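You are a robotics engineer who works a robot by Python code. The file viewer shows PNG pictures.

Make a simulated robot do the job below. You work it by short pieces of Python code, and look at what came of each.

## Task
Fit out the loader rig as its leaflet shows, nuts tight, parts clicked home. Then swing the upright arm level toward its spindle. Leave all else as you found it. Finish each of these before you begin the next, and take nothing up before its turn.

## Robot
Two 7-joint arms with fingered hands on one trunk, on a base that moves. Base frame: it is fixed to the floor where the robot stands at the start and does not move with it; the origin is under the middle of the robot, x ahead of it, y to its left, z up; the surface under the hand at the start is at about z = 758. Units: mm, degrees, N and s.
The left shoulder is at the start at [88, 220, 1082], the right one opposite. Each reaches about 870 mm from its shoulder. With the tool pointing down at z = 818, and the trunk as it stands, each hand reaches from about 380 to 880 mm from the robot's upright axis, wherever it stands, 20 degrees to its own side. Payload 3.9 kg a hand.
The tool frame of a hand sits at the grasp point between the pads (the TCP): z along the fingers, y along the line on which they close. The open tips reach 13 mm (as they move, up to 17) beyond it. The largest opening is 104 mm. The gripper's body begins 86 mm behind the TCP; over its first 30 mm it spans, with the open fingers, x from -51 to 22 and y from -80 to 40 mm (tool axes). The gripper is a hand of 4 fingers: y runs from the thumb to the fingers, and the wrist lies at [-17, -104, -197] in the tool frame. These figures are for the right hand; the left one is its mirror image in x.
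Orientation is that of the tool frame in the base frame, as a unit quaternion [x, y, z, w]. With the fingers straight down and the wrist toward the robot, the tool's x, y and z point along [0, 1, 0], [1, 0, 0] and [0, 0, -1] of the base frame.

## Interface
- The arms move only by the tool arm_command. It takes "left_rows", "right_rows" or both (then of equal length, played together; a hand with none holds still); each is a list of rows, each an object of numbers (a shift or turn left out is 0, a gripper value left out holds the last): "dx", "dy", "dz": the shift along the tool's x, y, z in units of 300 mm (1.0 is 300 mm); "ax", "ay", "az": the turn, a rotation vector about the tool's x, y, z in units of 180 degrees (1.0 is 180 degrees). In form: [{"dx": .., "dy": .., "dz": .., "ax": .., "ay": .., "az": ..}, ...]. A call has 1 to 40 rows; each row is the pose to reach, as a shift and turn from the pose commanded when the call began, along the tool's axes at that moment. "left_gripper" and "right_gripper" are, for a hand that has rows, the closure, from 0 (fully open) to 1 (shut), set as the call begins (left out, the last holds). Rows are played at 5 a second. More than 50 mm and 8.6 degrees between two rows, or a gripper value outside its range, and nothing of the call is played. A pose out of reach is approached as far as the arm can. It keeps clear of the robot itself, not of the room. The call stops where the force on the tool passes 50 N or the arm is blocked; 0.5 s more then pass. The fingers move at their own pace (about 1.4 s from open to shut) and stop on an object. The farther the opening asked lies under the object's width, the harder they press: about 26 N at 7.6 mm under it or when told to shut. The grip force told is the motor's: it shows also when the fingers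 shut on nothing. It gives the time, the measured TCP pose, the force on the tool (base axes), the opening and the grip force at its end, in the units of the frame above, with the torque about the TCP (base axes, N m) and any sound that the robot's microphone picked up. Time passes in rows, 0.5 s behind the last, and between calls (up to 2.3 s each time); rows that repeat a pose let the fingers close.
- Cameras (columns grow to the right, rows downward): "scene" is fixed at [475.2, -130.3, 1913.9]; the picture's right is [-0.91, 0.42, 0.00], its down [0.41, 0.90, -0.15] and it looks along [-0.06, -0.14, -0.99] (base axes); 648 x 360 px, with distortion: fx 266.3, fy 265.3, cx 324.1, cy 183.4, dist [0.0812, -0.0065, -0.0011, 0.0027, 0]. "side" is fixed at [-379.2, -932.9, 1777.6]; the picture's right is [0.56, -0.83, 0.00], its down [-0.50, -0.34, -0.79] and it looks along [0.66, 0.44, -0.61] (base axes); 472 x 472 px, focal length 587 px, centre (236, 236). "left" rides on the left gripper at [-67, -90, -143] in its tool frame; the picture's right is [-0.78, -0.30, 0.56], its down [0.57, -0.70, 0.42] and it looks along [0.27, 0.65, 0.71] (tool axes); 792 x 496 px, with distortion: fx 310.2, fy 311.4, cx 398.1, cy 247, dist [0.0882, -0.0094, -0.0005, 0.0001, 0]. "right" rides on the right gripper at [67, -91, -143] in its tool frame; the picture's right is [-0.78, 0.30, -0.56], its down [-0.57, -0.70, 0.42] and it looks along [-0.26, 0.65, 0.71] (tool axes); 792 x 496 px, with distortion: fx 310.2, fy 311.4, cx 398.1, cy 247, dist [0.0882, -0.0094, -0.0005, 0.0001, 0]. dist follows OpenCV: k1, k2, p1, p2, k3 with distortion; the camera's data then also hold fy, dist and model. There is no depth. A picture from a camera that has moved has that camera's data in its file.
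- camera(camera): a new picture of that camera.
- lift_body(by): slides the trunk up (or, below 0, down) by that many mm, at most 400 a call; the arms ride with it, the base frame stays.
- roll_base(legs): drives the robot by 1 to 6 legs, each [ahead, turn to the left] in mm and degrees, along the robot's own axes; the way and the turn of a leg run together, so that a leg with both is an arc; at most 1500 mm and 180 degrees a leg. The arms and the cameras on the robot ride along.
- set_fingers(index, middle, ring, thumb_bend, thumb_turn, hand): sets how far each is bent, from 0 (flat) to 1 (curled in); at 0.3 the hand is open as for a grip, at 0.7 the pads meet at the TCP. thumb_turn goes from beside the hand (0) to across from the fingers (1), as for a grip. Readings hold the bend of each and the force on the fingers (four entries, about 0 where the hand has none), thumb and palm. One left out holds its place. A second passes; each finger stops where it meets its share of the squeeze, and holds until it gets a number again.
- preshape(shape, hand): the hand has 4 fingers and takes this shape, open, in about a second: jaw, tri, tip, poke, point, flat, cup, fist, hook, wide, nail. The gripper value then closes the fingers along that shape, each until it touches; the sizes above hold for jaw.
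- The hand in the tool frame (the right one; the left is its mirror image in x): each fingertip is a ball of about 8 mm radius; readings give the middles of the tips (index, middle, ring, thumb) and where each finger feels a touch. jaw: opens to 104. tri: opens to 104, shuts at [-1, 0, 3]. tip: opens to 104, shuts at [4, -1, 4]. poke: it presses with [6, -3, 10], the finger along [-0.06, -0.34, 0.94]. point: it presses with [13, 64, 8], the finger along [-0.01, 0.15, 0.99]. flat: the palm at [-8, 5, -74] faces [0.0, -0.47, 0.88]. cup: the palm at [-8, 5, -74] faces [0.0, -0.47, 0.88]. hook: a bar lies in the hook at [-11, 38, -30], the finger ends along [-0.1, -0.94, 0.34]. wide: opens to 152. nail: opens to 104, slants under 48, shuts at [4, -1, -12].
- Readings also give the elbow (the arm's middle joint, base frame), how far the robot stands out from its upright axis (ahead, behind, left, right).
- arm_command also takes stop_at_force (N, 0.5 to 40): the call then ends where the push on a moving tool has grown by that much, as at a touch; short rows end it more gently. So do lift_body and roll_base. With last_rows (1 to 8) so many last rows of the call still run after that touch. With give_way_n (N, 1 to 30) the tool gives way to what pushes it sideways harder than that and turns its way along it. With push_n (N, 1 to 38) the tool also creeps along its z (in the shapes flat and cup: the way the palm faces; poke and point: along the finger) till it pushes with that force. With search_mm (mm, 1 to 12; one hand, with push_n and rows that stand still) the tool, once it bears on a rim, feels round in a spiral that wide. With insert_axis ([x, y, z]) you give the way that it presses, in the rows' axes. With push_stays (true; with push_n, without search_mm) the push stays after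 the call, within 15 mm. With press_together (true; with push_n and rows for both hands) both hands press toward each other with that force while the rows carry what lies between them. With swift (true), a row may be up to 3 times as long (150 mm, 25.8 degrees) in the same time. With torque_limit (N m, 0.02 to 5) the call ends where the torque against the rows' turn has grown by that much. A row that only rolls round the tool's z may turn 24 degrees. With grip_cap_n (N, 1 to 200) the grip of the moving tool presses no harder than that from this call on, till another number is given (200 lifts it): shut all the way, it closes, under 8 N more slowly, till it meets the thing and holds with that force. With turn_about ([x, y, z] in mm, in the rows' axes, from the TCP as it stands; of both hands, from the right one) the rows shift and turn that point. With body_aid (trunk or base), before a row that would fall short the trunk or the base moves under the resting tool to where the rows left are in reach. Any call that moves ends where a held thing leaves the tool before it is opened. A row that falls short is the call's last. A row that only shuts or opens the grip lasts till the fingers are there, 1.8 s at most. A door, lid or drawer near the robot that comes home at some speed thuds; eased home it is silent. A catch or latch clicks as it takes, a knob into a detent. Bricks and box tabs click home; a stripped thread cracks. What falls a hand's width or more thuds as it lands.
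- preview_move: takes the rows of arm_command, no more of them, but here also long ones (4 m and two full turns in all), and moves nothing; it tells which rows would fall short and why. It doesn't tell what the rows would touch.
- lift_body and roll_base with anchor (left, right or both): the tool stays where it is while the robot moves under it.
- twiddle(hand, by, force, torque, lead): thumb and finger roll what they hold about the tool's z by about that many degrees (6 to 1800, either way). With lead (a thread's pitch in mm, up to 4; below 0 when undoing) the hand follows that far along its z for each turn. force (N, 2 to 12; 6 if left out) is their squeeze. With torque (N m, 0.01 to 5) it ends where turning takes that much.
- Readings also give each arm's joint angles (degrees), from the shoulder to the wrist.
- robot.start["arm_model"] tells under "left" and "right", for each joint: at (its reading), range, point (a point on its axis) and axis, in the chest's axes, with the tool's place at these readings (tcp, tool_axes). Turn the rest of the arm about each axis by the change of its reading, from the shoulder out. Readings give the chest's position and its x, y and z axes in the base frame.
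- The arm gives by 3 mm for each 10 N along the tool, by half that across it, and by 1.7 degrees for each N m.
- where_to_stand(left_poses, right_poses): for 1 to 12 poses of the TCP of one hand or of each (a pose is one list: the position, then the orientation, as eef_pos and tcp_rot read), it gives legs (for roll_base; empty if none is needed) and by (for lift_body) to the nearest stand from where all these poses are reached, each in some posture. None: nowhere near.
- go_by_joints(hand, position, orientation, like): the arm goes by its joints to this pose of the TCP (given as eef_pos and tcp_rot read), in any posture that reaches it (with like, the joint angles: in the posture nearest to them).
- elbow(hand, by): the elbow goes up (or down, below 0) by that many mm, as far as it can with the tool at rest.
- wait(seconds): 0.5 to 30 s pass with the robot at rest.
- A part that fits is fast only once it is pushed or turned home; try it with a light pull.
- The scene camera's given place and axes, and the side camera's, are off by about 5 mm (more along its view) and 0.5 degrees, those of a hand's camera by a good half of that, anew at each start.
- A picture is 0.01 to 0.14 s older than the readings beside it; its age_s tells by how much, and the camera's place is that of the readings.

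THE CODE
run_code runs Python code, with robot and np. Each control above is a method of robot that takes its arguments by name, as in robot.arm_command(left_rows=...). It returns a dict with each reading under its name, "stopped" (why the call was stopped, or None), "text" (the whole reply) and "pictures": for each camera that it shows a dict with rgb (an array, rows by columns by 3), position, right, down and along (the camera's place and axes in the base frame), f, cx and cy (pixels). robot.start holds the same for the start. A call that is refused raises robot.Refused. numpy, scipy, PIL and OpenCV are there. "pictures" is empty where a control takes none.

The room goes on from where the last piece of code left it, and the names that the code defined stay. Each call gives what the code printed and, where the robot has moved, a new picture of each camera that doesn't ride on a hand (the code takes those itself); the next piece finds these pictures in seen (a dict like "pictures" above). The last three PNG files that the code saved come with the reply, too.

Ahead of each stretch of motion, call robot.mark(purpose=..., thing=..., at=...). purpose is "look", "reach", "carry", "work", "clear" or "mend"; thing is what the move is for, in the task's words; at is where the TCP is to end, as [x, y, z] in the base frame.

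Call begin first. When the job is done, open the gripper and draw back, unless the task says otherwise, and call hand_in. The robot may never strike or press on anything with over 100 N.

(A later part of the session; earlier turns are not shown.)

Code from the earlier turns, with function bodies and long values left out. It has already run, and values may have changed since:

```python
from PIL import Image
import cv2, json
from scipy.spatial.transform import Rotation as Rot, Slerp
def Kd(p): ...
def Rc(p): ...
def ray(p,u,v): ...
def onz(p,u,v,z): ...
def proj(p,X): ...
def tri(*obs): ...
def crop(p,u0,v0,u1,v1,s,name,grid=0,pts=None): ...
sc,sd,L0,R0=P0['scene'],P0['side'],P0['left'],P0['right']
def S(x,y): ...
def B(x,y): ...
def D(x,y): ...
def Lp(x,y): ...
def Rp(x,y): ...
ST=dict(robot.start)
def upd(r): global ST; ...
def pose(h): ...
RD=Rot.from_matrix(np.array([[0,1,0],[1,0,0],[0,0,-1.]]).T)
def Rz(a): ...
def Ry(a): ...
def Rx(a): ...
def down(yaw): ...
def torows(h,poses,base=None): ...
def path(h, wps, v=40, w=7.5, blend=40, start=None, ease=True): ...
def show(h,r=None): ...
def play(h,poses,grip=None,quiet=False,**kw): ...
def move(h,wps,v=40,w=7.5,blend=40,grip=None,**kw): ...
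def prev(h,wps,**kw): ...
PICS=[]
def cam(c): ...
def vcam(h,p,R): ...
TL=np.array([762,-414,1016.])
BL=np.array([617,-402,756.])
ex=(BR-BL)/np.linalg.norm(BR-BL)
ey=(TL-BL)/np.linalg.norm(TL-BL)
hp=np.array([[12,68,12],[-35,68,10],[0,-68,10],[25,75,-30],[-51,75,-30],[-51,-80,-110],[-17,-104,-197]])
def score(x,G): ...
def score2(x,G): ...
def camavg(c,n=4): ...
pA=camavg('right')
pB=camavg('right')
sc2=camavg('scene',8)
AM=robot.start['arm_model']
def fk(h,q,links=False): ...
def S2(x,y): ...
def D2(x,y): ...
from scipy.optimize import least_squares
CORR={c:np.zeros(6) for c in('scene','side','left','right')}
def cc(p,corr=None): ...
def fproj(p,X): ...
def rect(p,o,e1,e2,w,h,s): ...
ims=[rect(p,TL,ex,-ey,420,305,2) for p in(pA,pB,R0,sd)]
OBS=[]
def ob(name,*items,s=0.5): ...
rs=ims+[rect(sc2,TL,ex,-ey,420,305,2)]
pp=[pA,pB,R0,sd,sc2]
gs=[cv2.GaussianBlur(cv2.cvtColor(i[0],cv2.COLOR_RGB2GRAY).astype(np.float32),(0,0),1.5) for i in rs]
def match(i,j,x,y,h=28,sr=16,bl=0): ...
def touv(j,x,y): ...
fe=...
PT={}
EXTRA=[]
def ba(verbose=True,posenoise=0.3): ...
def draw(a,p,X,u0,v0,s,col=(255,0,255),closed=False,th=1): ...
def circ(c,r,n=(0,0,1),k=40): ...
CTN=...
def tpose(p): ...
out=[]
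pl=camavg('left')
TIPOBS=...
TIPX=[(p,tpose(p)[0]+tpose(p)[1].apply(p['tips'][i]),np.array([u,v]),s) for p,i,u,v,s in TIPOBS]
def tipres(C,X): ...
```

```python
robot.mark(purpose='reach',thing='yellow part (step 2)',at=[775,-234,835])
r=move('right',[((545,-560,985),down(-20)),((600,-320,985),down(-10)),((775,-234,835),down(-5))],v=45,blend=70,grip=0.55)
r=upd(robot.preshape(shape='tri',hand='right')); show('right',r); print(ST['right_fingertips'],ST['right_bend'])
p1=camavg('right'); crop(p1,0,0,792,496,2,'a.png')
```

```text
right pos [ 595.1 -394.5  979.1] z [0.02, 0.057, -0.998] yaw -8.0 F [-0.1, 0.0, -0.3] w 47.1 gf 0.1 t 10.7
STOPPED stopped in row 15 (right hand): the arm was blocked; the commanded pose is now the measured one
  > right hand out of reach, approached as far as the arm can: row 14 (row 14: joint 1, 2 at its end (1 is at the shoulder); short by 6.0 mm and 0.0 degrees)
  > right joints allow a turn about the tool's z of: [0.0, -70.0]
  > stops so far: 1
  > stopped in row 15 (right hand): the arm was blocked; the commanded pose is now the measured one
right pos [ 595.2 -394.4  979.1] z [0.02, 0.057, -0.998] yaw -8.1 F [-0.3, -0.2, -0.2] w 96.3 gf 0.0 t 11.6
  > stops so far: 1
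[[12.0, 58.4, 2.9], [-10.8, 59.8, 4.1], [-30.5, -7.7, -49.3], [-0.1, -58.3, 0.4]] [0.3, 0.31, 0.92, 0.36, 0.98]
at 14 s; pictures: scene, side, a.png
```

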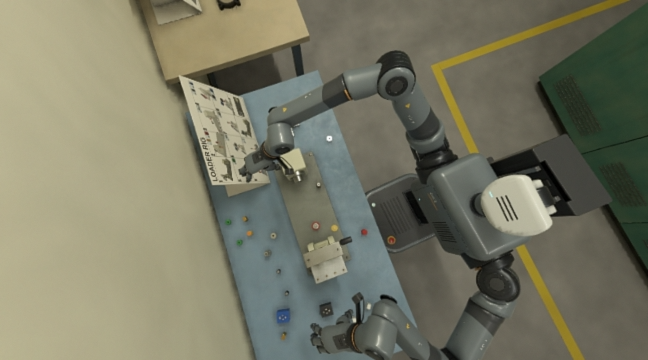

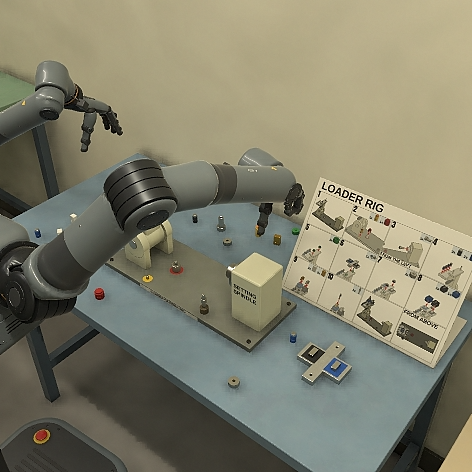

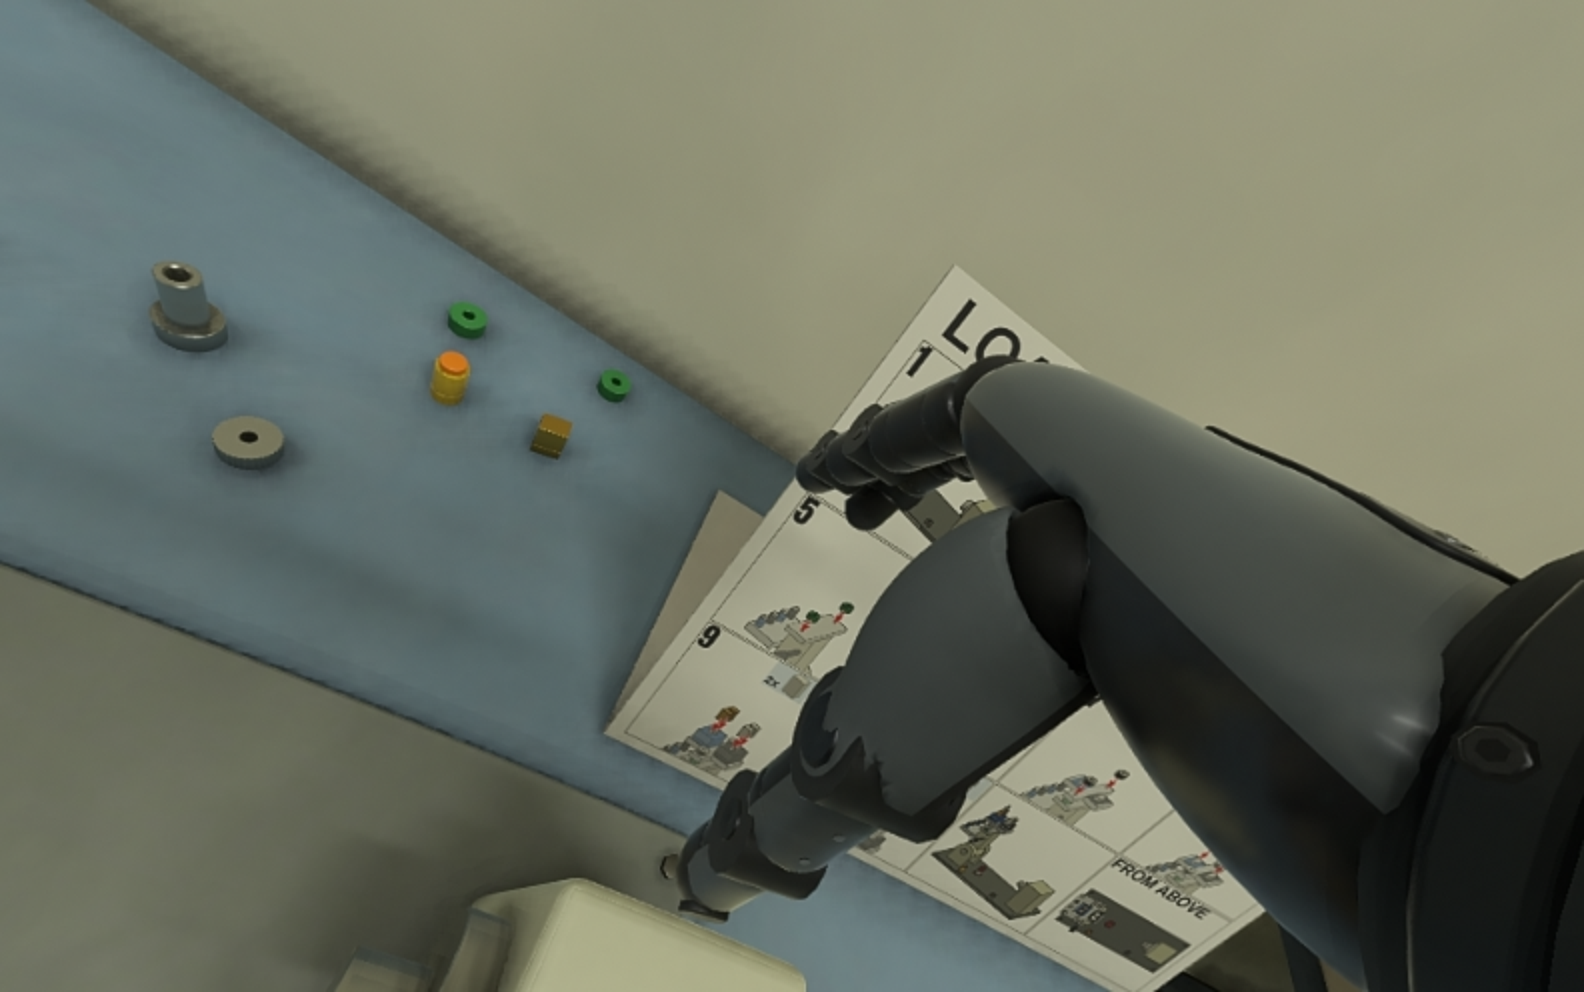

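```python
print(ST['right_joint angles'],ST['right_elbow'],ST['chest position'],ST['trunk travel left (down, up)'])
def _rv(ax,a):
    K=np.array([[0,-ax[2],ax[1]],[ax[2],0,-ax[0]],[-ax[1],ax[0],0]]); return np.eye(3)+np.sin(a)*K+(1-np.cos(a))*K@K
AMn={h:(np.array(AM[h]['at']),np.array(AM[h]['point']),np.array([np.array(a)/np.linalg.norm(a) for a in AM[h]['axis']]),np.array(AM[h]['tcp']),Rot.from_matrix(np.array(AM[h]['tool_axes']).T).as_matrix(),np.array(AM[h]['range'])) for h in AM}
def fkj(h,q):
    a0,pt,ax,tcp,Rt,_=AMn[h]; R=np.eye(3);t=np.zeros(3);ps=[];ws=[]
    for i in range(7):
        ps.append(t+R@pt[i]);ws.append(R@ax[i]); Ri=_rv(ax[i],np.radians(q[i]-a0[i])); t=t+R@(pt[i]-Ri@pt[i]);R=R@Ri
    p=t+R@tcp; ps=np.array(ps);ws=np.array(ws)
    return p,R@Rt,np.vstack([np.cross(ws,p-ps).T,ws.T*200]),ps
def ik(h,p,R,q0,chest=None,null=0.0,it=60):
    chest=np.array(ST['chest position']) if chest is None else np.array(chest)
    q=np.array(q0,float); rg=AMn[h][5]; Rm=R.as_matrix(); mid=rg.mean(1); hw=(rg[:,1]-rg[:,0])/2
    for k in range(it):
        pp_,Rr,J,ps=fkj(h,q); e=np.r_[p-chest-pp_,200*Rot.from_matrix(Rm@Rr.T).as_rotvec()]
        Ji=J.T@np.linalg.inv(J@J.T+np.eye(6)*30); dq=np.degrees(Ji@e)
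        if null and k<it-10: dq+=(np.eye(7)-Ji@J)@(-null*((q-mid)/hw)**5*10)
        dq*=min(1,15/np.abs(dq).max()); q=np.clip(q+dq,rg[:,0],rg[:,1])
        if not null and np.linalg.norm(e)<0.05: break
    return q,np.linalg.norm(e),ps+chest
def marg(h,q): rg=AMn[h][5]; return np.minimum(q-rg[:,0],rg[:,1]-q)
def swivel(h,p,R,q0,chest=None,n=14,step=12):
    q,e,ps=ik(h,p,R,q0,chest); out=[(q,e,ps)]
    for sg in(1,-1):
        qq=q.copy(); last=None
        for k in range(n):
            J=fkj(h,qq)[2]; v=np.linalg.svd(J)[2][-1]
            v=v*(sg*np.sign(v[2]) if last is None else np.sign(v@last)); last=v
            q2,e,ps=ik(h,p,R,qq+v*step*1.5,chest)
            if e>1 or np.abs(q2-qq).max()<2: break
            qq=q2; out.append((qq,e,ps)) if sg>0 else out.insert(0,(qq,e,ps))
    return out
np.set_printoptions(precision=1)
for q,e,ps in swivel('right',*pose('right'),ST['right_joint angles']): print(np.round(q),round(e,1),ps[3],marg('right',q).min().round())
for lift in (0,100,200):
  for n,p,R in[('yel',(775,-234,775),down(-5)),('ypad',(440,-102,790),down(-5)),('red',(337,-36,770),down(0)),('redpad',(510,-145,805),down(-5)),('green2',(845,-318,765),down(-10)),('stud',(570,-51,1040),down(0))]:
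    q,e,ps=ik('right',np.array(p,float),R,AM['right']['at'],np.array(ST['chest position'])+[0,0,lift],null=1,it=120); print(lift,n,np.round(q),round(e,1),ps[3],marg('right',q).min().round())
```

```text
[-23.2, 145.2, -3.5, 91.1, -24.3, 27.6, 173.5] [158.2, -394.0, 1286.5] [1.1, -0.2, 1073.2] [-526.0, 414.0]
[-23. 147.  -6.  92. -20.  27. 171.] 0.1 [ 161.  -390.2 1291.1] 0.0
[-23. 146.  -5.  92. -22.  27. 172.] 0.0 [ 160.3 -393.3 1289. ] 0.0
0 yel [ 62.  43. -64.  64.  50. -53.  48.] 0.0 [ 336.4 -349.7 1003.1] 62.0
0 ypad [ 38.  60. -66. 142.  19. -91.  90.] 0.0 [ 233.5 -443.3  963.5] 2.0
0 red [-19.   6. -58. 137. -39. -92.  37.] 0.0 [ -12.1 -222.7  793.9] 7.0
0 redpad [ 47.  69. -65. 134.  31. -78.  86.] 0.0 [ 239.1 -461.  1019.8] 10.0
0 green2 [ 75.  23. -88.  12.  94. -40.  19.] 40.5 [ 368.6 -280.6 1028.9] 10.0
0 stud [105.  64. -80. 118.  77. -78.  80.] 0.0 [ 302.2 -379.4 1211.7] 26.0
100 yel [ 57.  32. -64.  48.  44. -43.  45.] 0.0 [ 335.4 -308.3 1057.1] 46.0
100 ypad [ 19.  49. -64. 128.   0. -82.  82.] 0.0 [ 174.4 -418.2  982.1] 16.0
100 red [-10.  26. -62. 128. -29. -82.  62.] 0.0 [  32.4 -326.9  904.3] 16.0
100 redpad [ 31.  58. -65. 123.  15. -72.  83.] 0.0 [ 214.6 -442.7 1041.1] 21.0
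100 green2 [ 66.  23. -93.  18.  94. -30.  25.] 88.2 [ 350.9 -295.1 1082.2] 16.0
100 stud [ 89.  61. -80. 122.  60. -76.  86.] 0.0 [ 320.  -388.4 1247. ] 22.0
200 yel [  64.   20. -117.   28.   86.  -17.   53.] 31.5 [ 338.7 -223.9 1134.8] 26.0
200 ypad [ 10.  41. -63. 111. -11. -69.  81.] 0.0 [ 137.3 -389.  1043.3] 33.0
200 red [ -5.  30. -67. 112. -29. -70.  77.] 0.0 [  55.9 -345.9 1010.2] 32.0
200 redpad [ 21.  47. -63. 107.   2. -63.  80.] 0.0 [ 184.1 -410.2 1079.2] 37.0
200 green2 [  61.   19. -117.   19.   96.  -12.   46.] 101.5 [ 336.6 -264.8 1138.1] 17.0
200 stud [ 71.  55. -78. 120.  43. -76.  87.] 0.0 [ 324.9 -388.7 1259.8] 24.0
at 14 s; pictures: none, as the robot has not moved
```

```python
q0=np.array(ST['right_joint angles']); ch=np.array(ST['chest position'])
rg0=AMn['right'][5].copy(); AMn['right'][5][:]=rg0+[-90,90]
for q,e,ps in swivel('right',*pose('right'),q0,n=16,step=14): print(np.round(q),round(e,1),ps[3])
AMn['right'][5][:]=rg0
for tgt,R in [((595,-394,979),down(-8)),((640,-290,1020),down(0)),((740,-240,900),down(-5))]:
    q1,e,ps=ik('right',np.array(tgt,float),R,AM['right']['at'],null=1,it=120); print(tgt,np.round(q1),e)
    for s in np.linspace(0,1,7):
        p,Rr,J,ps=fkj('right',q0+(q1-q0)*s); print('   ',p+ch,np.round(Rr[:,2],2).tolist())
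```

```text
[-126.  209. -125.   97.  167.  105.  144.] 0.0 [ 296.4 -224.4  944.3]
[-117.  216. -115.   99.  155.  102.  136.] 0.0 [ 309.2 -185.1  968.7]
[-107.  221. -104.  100.  145.   98.  128.] 0.0 [ 317.6 -152.1 1001.3]
[-96. 224. -93. 101. 135.  92. 122.] 0.0 [ 321.3 -126.9 1039.9]
[-84. 224. -81. 102. 126.  86. 116.] 0.0 [ 320.3 -110.3 1082.8]
[-72. 223. -69. 103. 118.  78. 112.] 0.0 [ 314.3 -102.8 1128.8]
[-61. 219. -58. 104. 109.  70. 108.] 0.0 [ 303.2 -105.8 1176.8]
[-50. 212. -47. 105. 101.  60. 105.] 0.0 [ 286.5 -120.8 1224.7]
[-41. 204. -38. 106.  92.  50. 104.] 0.0 [ 265.  -148.9 1268. ]
[-34. 193. -31. 106.  81.  40. 105.] 0.0 [ 240.7 -188.2 1301.2]
[-29. 183. -25. 106.  69.  31. 109.] 0.0 [ 217.8 -231.7 1320.2]
[-25. 175. -22. 105.  54.  25. 117.] 0.0 [ 199.7 -271.2 1326.5]
[-24. 168. -19. 103.  38.  22. 128.] 0.0 [ 187.1 -303.  1325. ]
[-23. 162. -17. 100.  22.  22. 139.] 0.0 [ 178.  -329.  1319.6]
[-22. 157. -14.  97.   6.  22. 151.] 0.0 [ 171.  -352.2 1311.6]
[-22. 151.  -9.  94.  -9.  24. 163.] 0.0 [ 164.9 -374.4 1300.8]
[-23. 145.  -4.  91. -24.  28. 174.] 0.0 [ 159.5 -396.8 1286.6]
[-25. 139.   5.  89. -39.  32. 183.] 0.0 [ 154.9 -419.2 1268. ]
[-30. 133.  15.  86. -51.  37. 190.] 0.0 [ 151.6 -439.5 1246.4]
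[-39. 128.  29.  85. -61.  42. 194.] 0.0 [ 150.  -454.4 1225.7]
[-50. 124.  44.  84. -67.  45. 196.] 0.0 [ 149.5 -463.9 1209. ]
[-63. 123.  60.  83. -72.  48. 197.] 0.0 [ 149.6 -469.9 1196. ]
[-76. 122.  75.  82. -77.  50. 198.] 0.0 [ 150.  -474.1 1185.2]
[-89. 121.  91.  82. -81.  52. 198.] 0.0 [ 150.5 -477.3 1175.1]
[-102.  122.  106.   82.  -85.   55.  199.] 0.0 [ 151.2 -480.1 1164.7]
[-116.  123.  122.   82.  -89.   57.  199.] 0.0 [ 152.3 -482.6 1152.6]
[-128.  125.  137.   83.  -93.   60.  199.] 0.0 [ 154.1 -484.7 1136.7]
[-139.  129.  153.   84.  -99.   65.  198.] 0.0 [ 157.6 -485.3 1113.8]
[-147.  136.  167.   85. -107.   71.  197.] 0.0 [ 164.3 -481.7 1080.7]
[-151.  146.  179.   86. -117.   78.  194.] 0.0 [ 175.9 -469.4 1039.9]
[-151.  157.  189.   87. -127.   86.  189.] 0.0 [ 192.2 -446.1  999.1]
[-149.  168.  199.   88. -139.   93.  182.] 0.0 [ 211.7 -413.4  965. ]
[-146.  179.  207.   90. -151.   99.  175.] 0.0 [ 232.6 -373.7  940.9]
(595, -394, 979) [ 59.  99. -52. 113.  78. -61.  45.] 8.61970185449245e-14
    [ 595.8 -394.4  979.8] [0.02, 0.06, -1.0]
    [ 632.2 -422.5 1070.6] [0.38, 0.1, -0.92]
    [ 643.9 -474.6 1134.2] [0.62, 0.04, -0.79]
    [ 640.7 -524.2 1143.9] [0.67, -0.05, -0.74]
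    [ 635.3 -535.2 1100.7] [0.57, -0.08, -0.82]
    [ 625.6 -487.3 1033.9] [0.33, -0.03, -0.94]
    [ 595. -394.  979.] [-0.0, 0.0, -1.0]
(640, -290, 1020) [ 78.  84. -62. 107.  78. -69.  45.] 1.3364972058092817e-13
    [ 595.8 -394.4  979.8] [0.02, 0.06, -1.0]
    [ 635.9 -438.6 1090.9] [0.44, 0.11, -0.89]
    [ 646.9 -501.2 1158.9] [0.69, 0.06, -0.72]
    [ 653.2 -541.9 1158. ] [0.74, -0.02, -0.68]
    [ 669.3 -517.1 1107.2] [0.61, 0.0, -0.79]
    [ 675.6 -419.  1051.1] [0.35, 0.07, -0.94]
    [ 640. -290. 1020.] [0.0, 0.0, -1.0]
(740, -240, 900) [ 72.  58. -67.  84.  60. -63.  52.] 6.238045420501699e-15
    [ 595.8 -394.4  979.8] [0.02, 0.06, -1.0]
    [ 634.4 -478.3 1077.7] [0.45, 0.11, -0.89]
    [ 648.3 -564.6 1110.5] [0.69, 0.05, -0.73]
    [ 672.4 -602.7 1067.3] [0.72, -0.01, -0.7]
    [ 717.5 -550.5  987.1] [0.59, 0.03, -0.81]
    [ 753.  -411.6  923.2] [0.32, 0.1, -0.94]
    [ 740. -240.  900.] [-0.0, 0.0, -1.0]
at 14 s; pictures: none, as the robot has not moved
```

```python
def check(h,poses):
    r=robot.preview_move(**{h+'_rows':torows(h,poses)})
    t=r['text']; ok='every row is in reach' in t
    if not ok: print('PREVIEW',t.split('\n')[0][:500])
    return ok
def move(h,wps,v=40,w=7.5,blend=40,grip=None,force=False,**kw):
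    ps=path(h,wps,v,w,blend)
    assert len(ps)<=40,len(ps)
    if not check(h,ps) and not force: raise RuntimeError('falls short')
    r=play(h,ps,grip,**kw)
    if not kw.get('quiet'): print('  q',np.round(ST[h+'_joint angles']).tolist())
    if r['stopped'] and 'stop_at_force' not in kw: raise RuntimeError('stopped')
    return r
def show(h,r=None):
    p,R=pose(h)
    print(h,'pos',p,'z',np.round(R.apply([0,0,1]),3).tolist(),'yaw %.1f'%np.degrees(np.arctan2(*R.apply([0,1,0])[1::-1])),'F',ST[h+'_force'],'w',ST[h+'_gripper_width'],'gf',ST[h+'_grip_force'],'t',ST['clock'])
    if r is not None:
        known=('clock','left_','right_','trunk travel','robot x','stands out','chest ','stops so far','left joints allow','right joints allow')
        for l in r['text'].split('\n'):
            if l.strip() and not l.startswith(known): print('  >',l)
tg=np.array([610,-345,990.]);R=down(-5)
q1,e,ps=ik('right',tg,R,AM['right']['at'],null=1,it=120)
robot.mark(purpose='mend',thing='right arm posture, on the way to the yellow part',at=tg.tolist())
r=upd(robot.go_by_joints(hand='right',position=tg.tolist(),orientation=R.as_quat().tolist(),like=q1.tolist())); show('right',r); print(ST['right_joint angles'])
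p2=camavg('right')
robot.mark(purpose='reach',thing='yellow part (step 2)',at=[775,-234,825])
r=move('right',[((700,-260,930),down(-5)),((775,-234,825),down(-5))],v=45,blend=70,grip=0.6)
print(ST['right_fingertips'])
p3=camavg('right'); crop(p3,0,0,792,496,2,'a.png')
```

```text
right pos [ 610.9 -347.   990.3] z [0.022, 0.043, -0.999] yaw -2.9 F [0.1, -0.6, 0.2] w 96.6 gf 0.1 t 19.1
[-27.9, 147.8, 4.1, 90.1, -24.7, 27.7, 173.6]
PREVIEW right hand would fall short: row 1, 2, 3, 4, 5, 6, 7, 8 (row 1: joint 2, 7 at its end (1 is at the shoulder); short by 20.0 mm and 4.0 degrees; another posture of the arm reaches the last pose; with body_aid the robot looks for a place from which the rows are in reach)
Traceback (most recent call last):
  File "code18", line 28, in <module>
    r=move('right',[((700,-260,930),down(-5)),((775,-234,825),down(-5))],v=45,blend=70,grip=0.6)
  File "code18", line 10, in move
    if not check(h,ps) and not force: raise RuntimeError('falls short')
                                      ^^^^^^^^^^^^^^^^^^^^^^^^^^^^^^^^^
RuntimeError: falls short
at 22 s; pictures: scene, side
```

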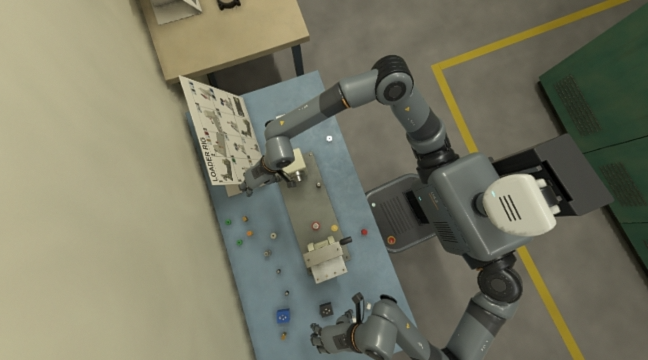

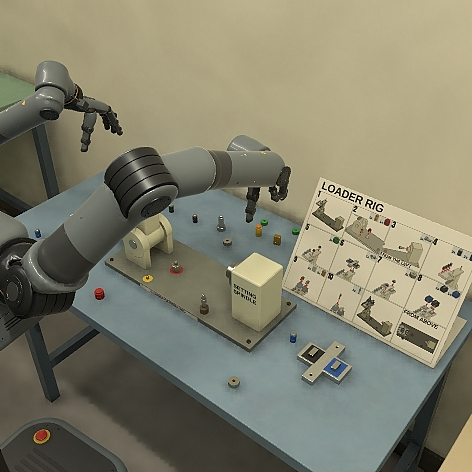

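```python
q0=np.array(ST['right_joint angles']); ch=np.array(ST['chest position']); p0=pose('right')[0]
def segd(p,a,b):
    t=np.clip((p-a)@(b-a)/((b-a)@(b-a)),0,1); return np.linalg.norm(p-a-t*(b-a))
def jsw(h,q0,q1):
    P_=[fkj(h,q0+(q1-q0)*s) for s in np.linspace(0,1,21)]; ps=np.array([a[0] for a in P_])+ch
    dev=max(segd(p,ps[0],ps[-1]) for p in ps)
    H=np.vstack([a[0]+ch+hp@a[1].T for a in P_])
    a=np.clip((H-BL)@ex,0,416);b=np.clip((H-BL)@ey,0,300)
    return dev,np.linalg.norm(H-(BL+a[:,None]*ex+b[:,None]*ey),axis=1).min(),ps
res=[]
for x in(560,620,680):
 for y in(-250,-330,-410,-490):
  for z in(980,1040,1100):
   for pit in(0,-25):
    for yaw in(-5,25):
     tg=np.array([x,y,z],float);R=Rz(yaw)*Ry(pit)*RD
     q1,e,ps=ik('right',tg,R,AM['right']['at'],null=1,it=50)
     if e>1: continue
     dev,cl,ps=jsw('right',q0,q1); res.append((dev,cl,x,y,z,pit,yaw,np.round(q1)))
res.sort(key=lambda a:a[0])
for a in res[:25]: print(np.round(a[:2]),a[2:])
```

```text
[64. 61.] (560, -250, 980, -25, 25, array([ 45., 112., -55., 134.,  44., -14.,  60.]))
[77. 61.] (560, -250, 980, -25, -5, array([ 45., 100., -51., 141.,  26., -57.,  90.]))
[78. 61.] (560, -330, 980, -25, -5, array([ 46., 116., -60., 137.,  23., -36.,  94.]))
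[85. 61.] (560, -410, 980, -25, -5, array([ 54., 123., -73., 129.,  21., -21.,  93.]))
[87. 61.] (560, -410, 1040, -25, -5, array([ 58., 126., -66., 131.,  48., -26.,  72.]))
[91. 61.] (560, -490, 980, -25, -5, array([ 59., 124., -83., 119.,  27., -10.,  83.]))
[102.  61.] (560, -330, 1040, -25, -5, array([ 53., 119., -55., 138.,  42., -39.,  81.]))
[104.  61.] (620, -410, 1040, -25, -5, array([ 53., 111., -56., 120.,  51., -32.,  65.]))
[104.  61.] (560, -410, 1100, -25, -5, array([ 66., 125., -61., 129.,  69., -34.,  55.]))
[106.  57.] (620, -410, 980, -25, -5, array([ 46., 109., -60., 119.,  33., -27.,  79.]))
[107.  61.] (560, -490, 1040, -25, -5, array([ 59., 127., -70., 122.,  65., -18.,  51.]))
[109.  49.] (620, -490, 980, -25, -5, array([ 47., 112., -64., 110.,  43., -16.,  68.]))
[112.  61.] (560, -330, 1100, -25, -5, array([ 61., 119., -50., 136.,  60., -44.,  69.]))
[112.  61.] (620, -490, 1040, -25, -5, array([ 54., 114., -60., 111.,  67., -23.,  48.]))
[112.  61.] (620, -410, 1100, -25, -5, array([ 60., 111., -52., 118.,  66., -39.,  53.]))
[114.  61.] (620, -250, 980, -25, 25, array([ 50.,  98., -54., 123.,  59., -22.,  42.]))
[118.  61.] (620, -490, 1100, -25, -5, array([ 60., 113., -56., 108.,  80., -33.,  36.]))
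[120.  61.] (620, -330, 980, -25, -5, array([ 47., 101., -56., 126.,  30., -42.,  82.]))
[121.  61.] (620, -250, 980, -25, -5, array([ 52.,  89., -56., 129.,  28., -58.,  83.]))
[121.  61.] (560, -490, 1100, -25, -5, array([ 68., 126., -66., 119.,  84., -29.,  35.]))
[124.  61.] (560, -250, 1040, -25, 25, array([ 53., 114., -50., 135.,  74., -21.,  39.]))
[125.  61.] (560, -250, 1040, -25, -5, array([ 52., 103., -46., 141.,  40., -59.,  83.]))
[132.  61.] (620, -330, 1040, -25, -5, array([ 54., 103., -53., 126.,  44., -45.,  73.]))
[135.  61.] (560, -330, 980, -25, 25, array([ 54., 118., -62., 130.,  98., -10.,   9.]))
[138.  61.] (620, -330, 1100, -25, -5, array([ 62., 103., -49., 124.,  56., -51.,  64.]))
at 22 s; pictures: none, as the robot has not moved
```

```python
tg=np.array([630,-250,980.]);R=Rz(-5)*Ry(-25)*RD
q1,e,ps=ik('right',tg,R,AM['right']['at'],null=1,it=120); dev,cl,ps=jsw('right',q0,q1); print(dev,cl,ps.min(0),ps.max(0))
robot.mark(purpose='mend',thing='right arm posture, on the way to the yellow part',at=tg.tolist())
r=upd(robot.go_by_joints(hand='right',position=tg.tolist(),orientation=R.as_quat().tolist(),like=q1.tolist())); show('right',r); print(ST['right_joint angles'])
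p2b=camavg('right')
robot.mark(purpose='reach',thing='yellow part (step 2)',at=[775,-234,825])
r=move('right',[((775,-234,825),down(-5))],v=45,blend=70,grip=0.6)
print(ST['right_fingertips'])
p3=camavg('right'); crop(p3,0,0,792,496,2,'a.png')
```

```text
125.99287195305683 61.14716934879542 [ 611.4 -428.6  980. ] [ 652.7 -250.  1082.2]
right pos [ 629.3 -249.4  980.3] z [0.421, -0.037, -0.906] yaw -4.8 F [0.4, 1.0, 1.2] w 96.6 gf 0.1 t 25.5
[45.6, 83.4, -47.3, 126.3, 27.9, -60.4, 76.9]
right pos [ 775.4 -235.2  824.2] z [-0.001, 0.001, -1.0] yaw -5.0 F [-1.1, -0.2, -0.3] w 41.6 gf 0.1 t 30.2
  q [64.0, 44.0, -61.0, 67.0, 52.0, -58.0, 46.0]
[[8.8, 27.5, 4.0], [-11.6, 28.4, 3.5], [-29.3, -7.4, -53.7], [-0.2, -29.3, 2.8]]
at 30 s; pictures: scene, side, a.png
```

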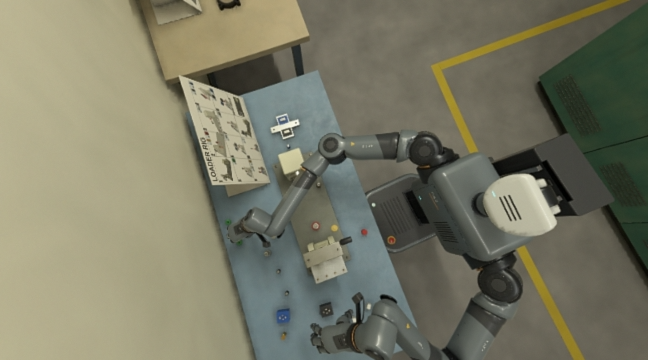

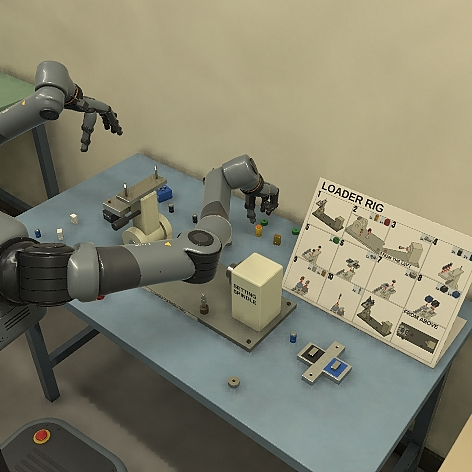

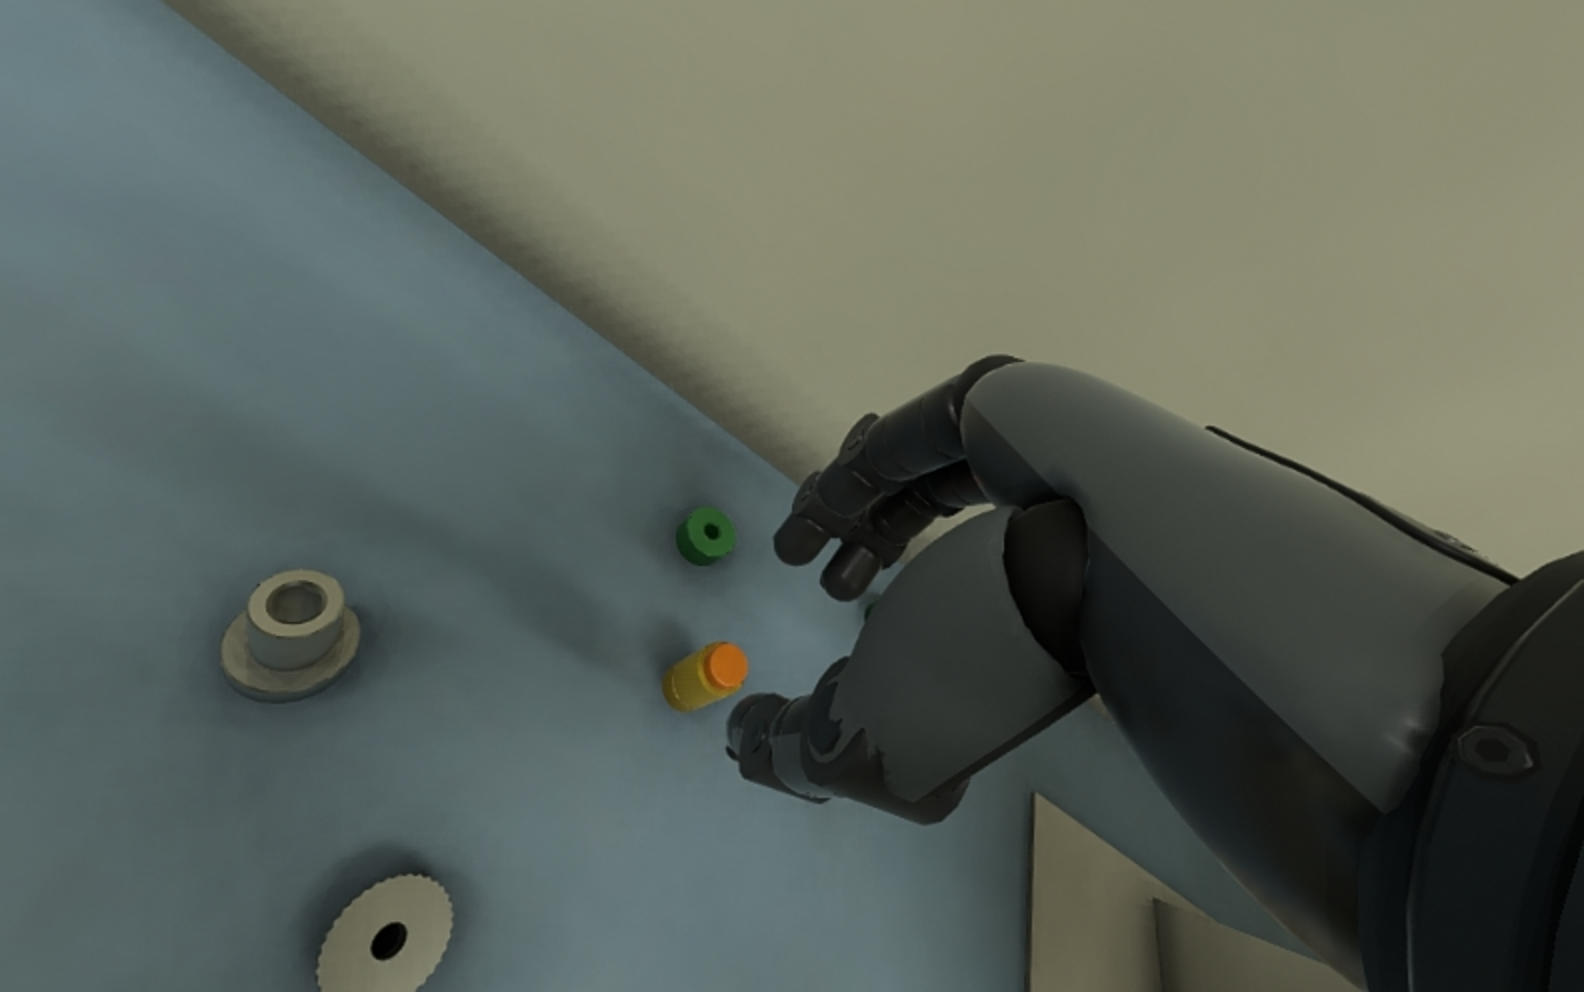

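```python
from scipy.ndimage import map_coordinates, gaussian_filter
from scipy.optimize import minimize
def samp(p,X):
    if 'f32' not in p: p['f32']=np.sqrt(gaussian_filter(p['rgb'].astype(np.float32),(.5,.5,0)))*16
    uv=fproj(p,X.reshape(-1,3)).astype(np.float32); n=len(uv); m=int(np.ceil(n/1000))*1000
    u=np.zeros((m,2),np.float32);u[:n]=uv;u=u.reshape(-1,1000,2)
    return cv2.remap(p['f32'],u[...,0],u[...,1],cv2.INTER_CUBIC).reshape(-1,3)[:n].reshape(*X.shape[:-1],3)
def fitcirc(p,X,r,n=(0,0,1),sr=4,fixr=False,arc=None):
    samp(p,np.array([X],float)); q=cc(p); X=np.array(X,float); n=np.array(n,float); n/=np.linalg.norm(n)
    e=np.cross([0,1,0] if abs(n[1])<.7 else [0,0,1],n);e/=np.linalg.norm(e);f=np.cross(n,e)
    t=np.radians(np.linspace(*(arc or (0,360)),48,endpoint=False))[:,None]; U=np.cos(t)*e+np.sin(t)*f
    d=0.8*np.linalg.norm(X-q['position'])/p['f']
    def sc_(A):
        A=np.atleast_2d(A); C=X+A[:,:1]*e+A[:,1:2]*f
        a=samp(q,C[:,None]+(A[:,2,None,None]+d)*U);b=samp(q,C[:,None]+(A[:,2,None,None]-d)*U)
        return (np.linalg.norm(a-b,axis=2)**0.7).mean(1)
    g=np.arange(-sr,sr+.01,max(.4,sr/12)); A=np.array([(a,b,r*k) for a in g for b in g for k in([1] if fixr else[.92,1,1.08])])
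    best=A[np.argmax(sc_(A))]
    for st in(.2,.07,.025):
        g=np.arange(-3,4)*st; A=best+np.array([(a,b,k) for a in g for b in g for k in([0] if fixr else g[1:-1])]); s=sc_(A); best=A[np.argmax(s)]
    C=X+best[0]*e+best[1]*f
    return C,best[2],float(s.max()),fproj(q,C)[0]
def tile(items,name='a.png',hw=22,s=5,cols=6):
    # items: (picture, centre, list of 3D polylines, label)
    ts=[]
    for p,X,ls,lb in items:
        q=cc(p);u,v=np.round(fproj(q,X)[0]).astype(int); im=np.pad(p['rgb'],((400,400),(400,400),(0,0)))
        u=int(np.clip(u,-200,990));v=int(np.clip(v,-200,690))
        a=crop(im,u-hw+400,v-hw+400,u+hw+400,v+hw+400,s,None); a=np.clip(a.astype(float)**0.75*4.8,0,255).astype(np.uint8)
        for l in ls: draw(a,q,l,u-hw,v-hw,s)
        cv2.putText(a,lb,(3,12),0,0.42,(255,255,0),1); ts.append(a)
    cols=min(cols,len(ts))
    while len(ts)%cols: ts.append(np.zeros_like(ts[0]))
    Image.fromarray(np.vstack([np.hstack(ts[i:i+cols]) for i in range(0,len(ts),cols)])).save(name)
items=[];NEW=[]
for n,r in[('yellow',7),('green1',3.5),('nut2',3.5),('bush',5),('green2',3.5)]:
    for k,p in[('R0',R0),('p1',p1),('p2',p2),('p2b',p2b),('p3',p3),('pl',pl)]:
        C,rr,s,uv=fitcirc(p,PT[n],r,sr=6); items.append((p,C,[circ(C,rr)],'%s %s r%.1f s%.0f'%(n,k,rr,s))); NEW.append((p,n,*uv))
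tile(items)
```

```text
at 30 s; pictures: a.png
```

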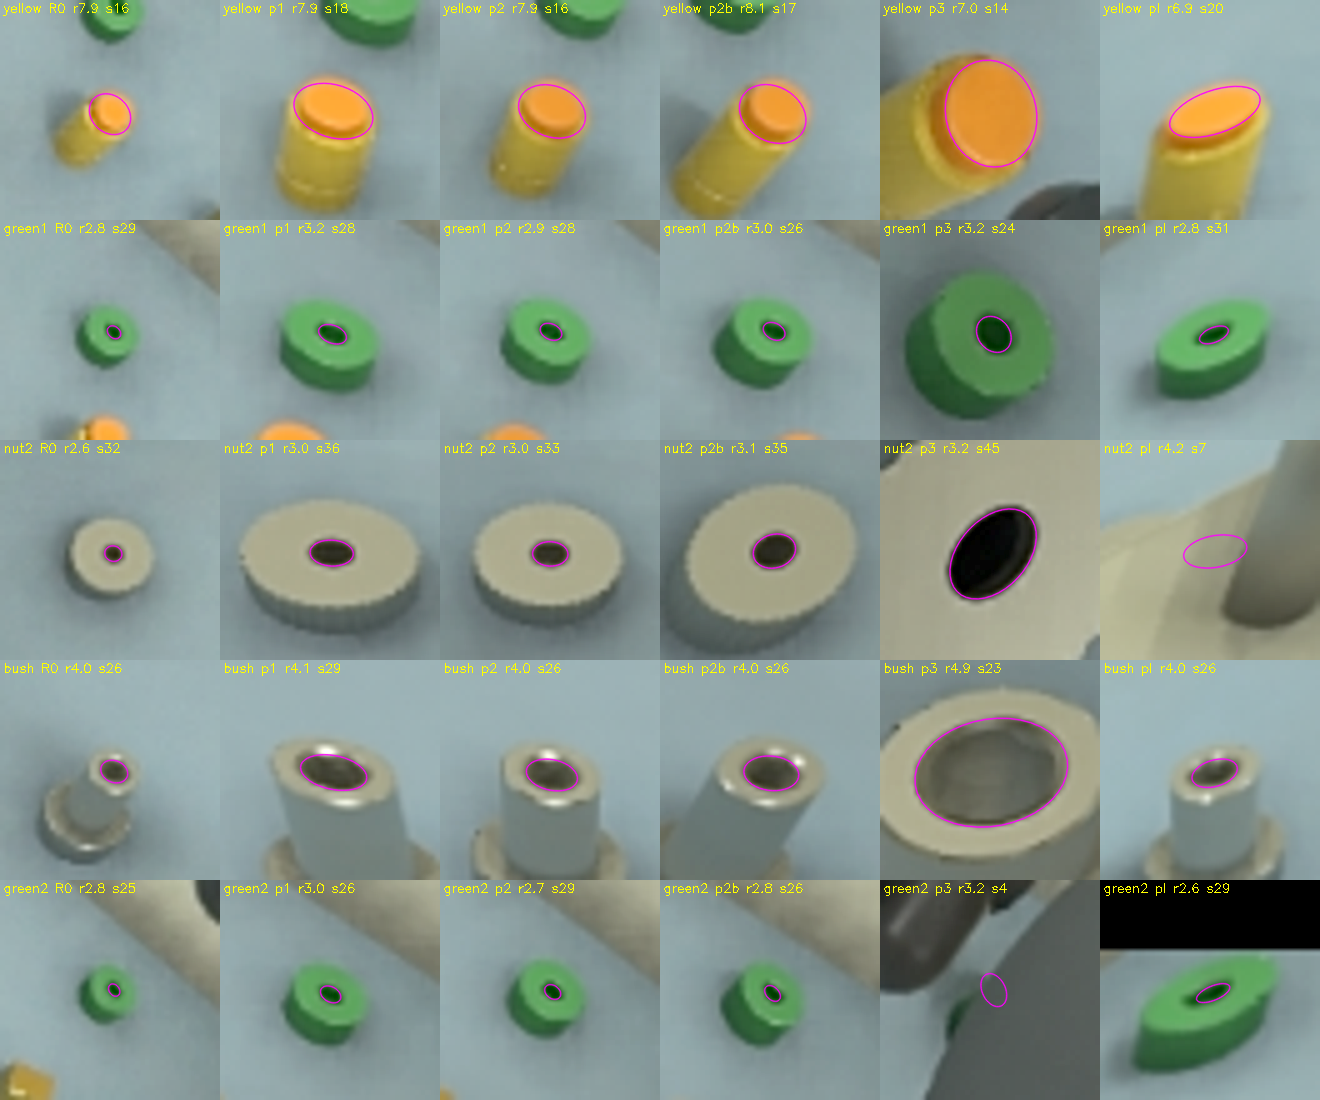

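```python
np.set_printoptions(precision=2)
def setob(p,n,u,v,s=.25):
    OBS[:]=[o for o in OBS if not(o[0] is p and o[1]==n)]; OBS.append((p,n,float(u),float(v),s))
for p,n,u,v in NEW:
    if p is pl: p=L0
    if (n=='nut2' and p is L0) or (n=='green2' and p is p3): continue
    if n=='yellow' and p is not p3:
        C,rr,s,(u,v)=fitcirc(p,PT[n],6.8,sr=3,fixr=True)
    setob(p,n,u,v,.6 if n=='yellow' else .25)
for p in(p1,p2,p2b):
    rs.append(rect(p,TL,ex,-ey,420,305,2)); pp.append(p); gs.append(cv2.GaussianBlur(cv2.cvtColor(rs[-1][0],cv2.COLOR_RGB2GRAY).astype(np.float32),(0,0),1.5)); j=len(rs)-1;k=0
    for n,(i,x,y) in enumerate(fe):
        m=match(i,j,int(x/.75),int(y/.75),bl=1.5)
        if m: ob('lf%d'%n,(p,*touv(j,*m)),s=.25);k+=1
    print(k)
for i,u,v in[(0,797/2-.5,540/2-.5),(1,845/2-.5,575/2-.5)]: TIPX.append((p3,tpose(p3)[0]+tpose(p3)[1].apply(p3['tips'][i]),np.array([u,v]),1.5))
def ba(verbose=True,pn=(.5,.06)):
    from collections import Counter
    cnt=Counter(o[1] for o in OBS); names=[n for n in cnt if cnt[n]>=2]; ni={n:i for i,n in enumerate(names)}
    ob_=[o for o in OBS if o[1] in ni]; cams=list(CORR); pics=[]
    for o in ob_:
        if not any(o[0] is p for p in pics): pics.append(o[0])
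    X0=np.array([PT[n] if n in PT else tri(*[(cc(o[0]),o[2],o[3]) for o in ob_ if o[1]==n])[0] for n in names])
    grp=[(p,np.array([ni[o[1]] for o in ob_ if o[0] is p]),np.array([o[2:4] for o in ob_ if o[0] is p]),np.array([o[4] for o in ob_ if o[0] is p])) for p in pics]
    k=len(pics); W=np.array([[pn[0]]*3+[pn[1]]*3 if p['name'] in('left','right') else [.01]*3+[.001]*3 for p in pics]); n0=24+6*k
    def res(x):
        C=x[:24].reshape(4,6); N=x[24:n0].reshape(k,6); X=x[n0:].reshape(-1,3); r=[]
        for j,(p,ii,uv,s) in enumerate(grp): r.append(((fproj(cc(p,C[cams.index(p['name'])]+N[j]*W[j]),X[ii])-uv)/s[:,None]).ravel())
        r.append((C/np.array([[4,4,7,.4,.4,.4]]*2+[[2,2,3,.25,.25,.25]]*2)).ravel()); r.append(N.ravel())
        for f in EXTRA: r.append(np.atleast_1d(f(dict(zip(cams,C)),dict(zip(names,X)))))
        return np.concatenate(r)
    x0=np.r_[np.concatenate([CORR[c] for c in cams]),np.concatenate([p.get('dn',np.zeros(6)) for p in pics])/W.ravel(),X0.ravel()]
    o=least_squares(res,x0,loss='soft_l1',f_scale=2,max_nfev=25)
    sg=np.sqrt(np.diag(np.linalg.inv(o.jac.T@o.jac)))
    for i,c in enumerate(cams):
        CORR[c]=o.x[6*i:6*i+6]
        if verbose: print(c,CORR[c],'+-',sg[6*i:6*i+6])
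    for n in names: PT[n]=o.x[n0+3*ni[n]:n0+3+3*ni[n]]
    for j,(p,ii,uv,s) in enumerate(grp):
        p['dn']=o.x[24+6*j:30+6*j]*W[j]
        if verbose>1: print(p['name'],p.get('i'),len(ii),round(float(np.sqrt(((fproj(cc(p,CORR[p['name']]+p['dn']),o.x[n0:].reshape(-1,3)[ii])-uv)**2).mean())),2),p['dn'])
import time;t0=time.time();ba(2);print(time.time()-t0); print(tipres(CORR,None))
print({k:v.round(1).tolist() for k,v in PT.items() if not k.startswith('lf')})
```

```text
11
8
6
scene [ 2.11 -2.77 -5.63 -0.01 -0.08  0.09] +- [3.09 2.92 1.88 0.14 0.16 0.09]
side [ 1.3  -1.29 -3.49 -0.08 -0.    0.31] +- [2.77 3.07 1.99 0.11 0.1  0.1 ]
left [ 0.27 -0.28  1.51 -0.11  0.19 -0.1 ] +- [0.9  0.89 1.3  0.16 0.16 0.11]
right [-2.23 -2.21 -1.18  0.2   0.34 -0.17] +- [0.53 0.55 1.01 0.08 0.08 0.07]
right 1 20 0.04 [ 0.55  0.39  0.26 -0.    0.04 -0.03]
right 4 29 0.07 [-0.86 -0.65 -0.15  0.04 -0.02  0.07]
side None 39 0.06 [ 0. -0. -0.  0.  0.  0.]
scene 5 44 0.15 [ 0. -0. -0.  0. -0.  0.]
right None 28 0.09 [ 0.6   0.31 -0.09  0.    0.07 -0.03]
scene None 1 0.03 [ 0.  0.  0. -0.  0.  0.]
side 6 11 0.23 [ 0.  0. -0. -0. -0. -0.]
left None 12 0.08 [ 0.15 -0.13  0.01 -0.    0.01 -0.01]
right 12 16 0.98 [-0.31 -1.11  0.22  0.03 -0.05  0.04]
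right 13 13 0.08 [-0.42  0.41 -0.52 -0.03 -0.03 -0.  ]
right 14 11 0.49 [ 0.28  0.46 -0.08 -0.02  0.   -0.09]
right 15 4 0.26 [-0.34 -0.22  0.22 -0.01  0.    0.04]
27.92453360557556
[-0.37 -1.03  0.89 -0.24  1.43 -0.51  0.2   0.05  0.13  0.47 -1.25  0.11 -0.34  1.09  0.29  0.12]
{'nut1': [291.6, -474.3, 763.3], 'nut2': [689.7, -183.6, 764.5], 'green1': [831.6, -218.8, 761.2], 'green2': [842.3, -318.0, 762.0], 'yellow': [774.8, -234.6, 782.2], 'blk1': [726.4, -41.1, 774.8], 'blk2': [728.8, 50.3, 775.4], 'bush': [739.7, -127.6, 792.1], 'redpin': [509.7, -144.4, 794.3], 'tpc': [582.4, -73.7, 985.0], 'shc': [469.3, 50.4, 928.8], 'w2': [523.7, 251.5, 780.4], 'pin0': [574.8, 28.0, 934.9], 'pin1': [542.0, 31.3, 938.0], 'pin2': [510.1, 34.1, 936.8], 'pin3': [478.4, 36.9, 937.3]}
at 30 s; pictures: none, as the robot has not moved
```

```python
def cyl(p,c,r,h0,h1,n=(0,0,1)):
    # outline of a cylinder from c+h0*n to c+h1*n
    n=np.array(n,float)/np.linalg.norm(n); c=np.array(c,float); o=cc(p)['position']; d=o-c; d-=n*(d@n); D=np.linalg.norm(d); d/=D; e=np.cross(n,d)
    ca=min(r/D,1); sa=np.sqrt(1-ca*ca); t=np.linspace(-np.arccos(ca),np.arccos(ca),20)[:,None]
    near,far=(h1,h0) if (o-c)@n>(h0+h1)/2 else (h0,h1)
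    return [circ(c+near*n,r,n),c+far*n+r*(np.cos(t)*d+np.sin(t)*e)]+[np.array([c+h*n+r*(ca*d+s*sa*e) for h in(h0,h1)]) for s in(1,-1)]
ZT=753
def xy(n): return np.r_[PT[n][:2],0]
items=[]
for p in(p3,p1,L0):
    items.append((p,xy('yellow')+[0,0,768],cyl(p,xy('yellow'),9,ZT,779)+cyl(p,xy('yellow'),7,779,782.2),'yellow'))
    items.append((p,xy('bush')+[0,0,772],cyl(p,xy('bush'),12,ZT,762)+cyl(p,xy('bush'),8,762,792),'bush'))
    items.append((p,PT['green1'],cyl(p,xy('green1'),10,ZT,761.3),'green'))
    items.append((p,PT['nut2'],cyl(p,xy('nut2'),13,ZT,764.5),'nut'))
tile(items,hw=40,s=4,cols=4)
```

```text
at 30 s; pictures: a.png
```

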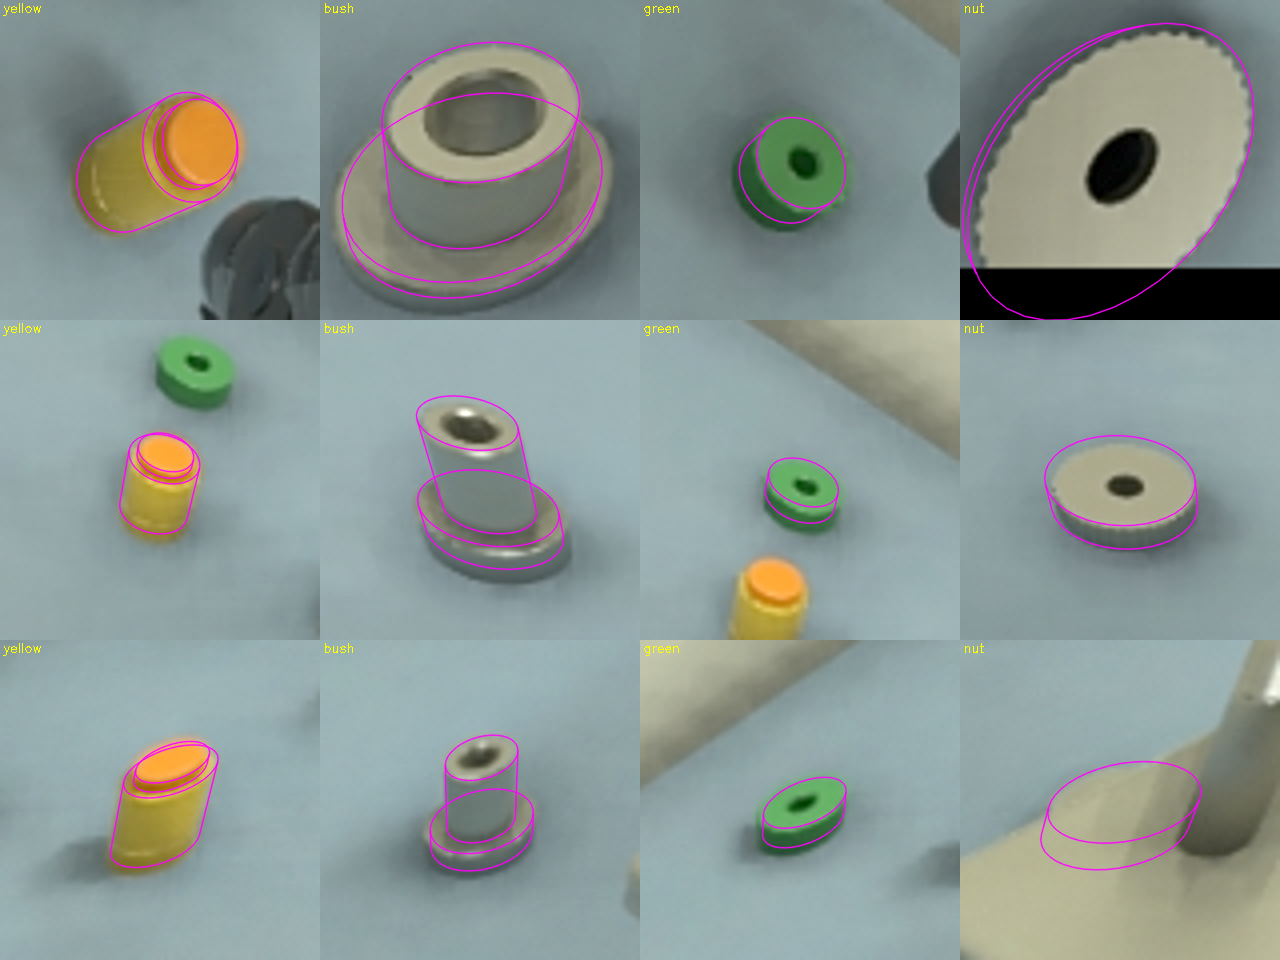

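```python
ZT=751.5
EST={}; CTS={'left':[],'right':[]}
def pose(h):
    r=upd(robot.camera(camera=h)); p=dict(r['pictures'][h]); p['name']=h
    t=np.array(ST[h+'_eef_pos'],float);R=Rot.from_quat(ST[h+'_tcp_rot']); s=R.inv().apply(p['position']-t)
    if not CTS[h] or np.abs(CTS[h][-1]-s).max()>1e-6: CTS[h].append(s)
    return tpose(p)
def cam(c):
    r=upd(robot.camera(camera=c)); p=dict(r['pictures'][c]); p['name']=c
    if c in('left','right'): p['tcp']=tpose(p); p['tips']=np.array(ST[c+'_fingertips'])
    PICS.append(p); p['i']=len(PICS)-1; return p
def torows(h,poses,base=None):
    p0,R0_=base if base is not None else pose(h); rows=[]
    for p,R in poses:
        d=R0_.inv().apply(np.array(p,float)-p0)/300; a=(R0_.inv()*R).as_rotvec()/np.pi
        rows.append(dict(dx=float(d[0]),dy=float(d[1]),dz=float(d[2]),ax=float(a[0]),ay=float(a[1]),az=float(a[2])))
    return rows
def grip(h,g,n=1,**kw):
    r=upd(robot.arm_command(**{h+'_rows':[dict(dx=0.0)]*n,h+'_gripper':float(g)},**kw)); show(h,r); print('  tips',ST[h+'_fingertips'],'ff',ST[h+'_finger forces']); return r
def mark(purpose,thing,at): robot.mark(purpose=purpose,thing=thing,at=[float(round(a,1)) for a in at])
C,rr,s,uv=fitcirc(p3,PT['yellow'],7,sr=2); print(C)
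R=down(-5); tg=np.r_[C[:2],772]-R.apply([-1.5,-1.4,3.5])
mark('reach','yellow part (step 2)',tg)
move('right',[(tg,R)],v=22,grip=0.68)
p4=camavg('right'); print(p4['tips'])
a=crop(p4,340,230,470,380,4,None)
t,Rt=p4['tcp']
for tip in p4['tips']: X=t+Rt.apply(tip); draw(a,cc(p4),circ(X,8,X-p4['position']),340,230,4)
for l in cyl(p4,xy('yellow'),9.5,ZT,779): draw(a,cc(p4),l,340,230,4,(0,255,255))
Image.fromarray(a).save('a.png')
```

```text
[ 775.01 -235.57  782.24]
right pos [ 774.54 -234.74  775.95] z [0.0, -0.0, -1.0] yaw -5.0 F [0.2, 0.5, 0.3] w 31.2 gf 0.0 t 31.3
  q [62.0, 42.0, -64.0, 63.0, 50.0, -52.0, 48.0]
[[  8.8  25.1   4.5]
 [-11.9  24.    4.3]
 [-29.3  -7.4 -53.7]
 [  0.  -24.4   3.6]]
at 31 s; pictures: scene, side, a.png
```

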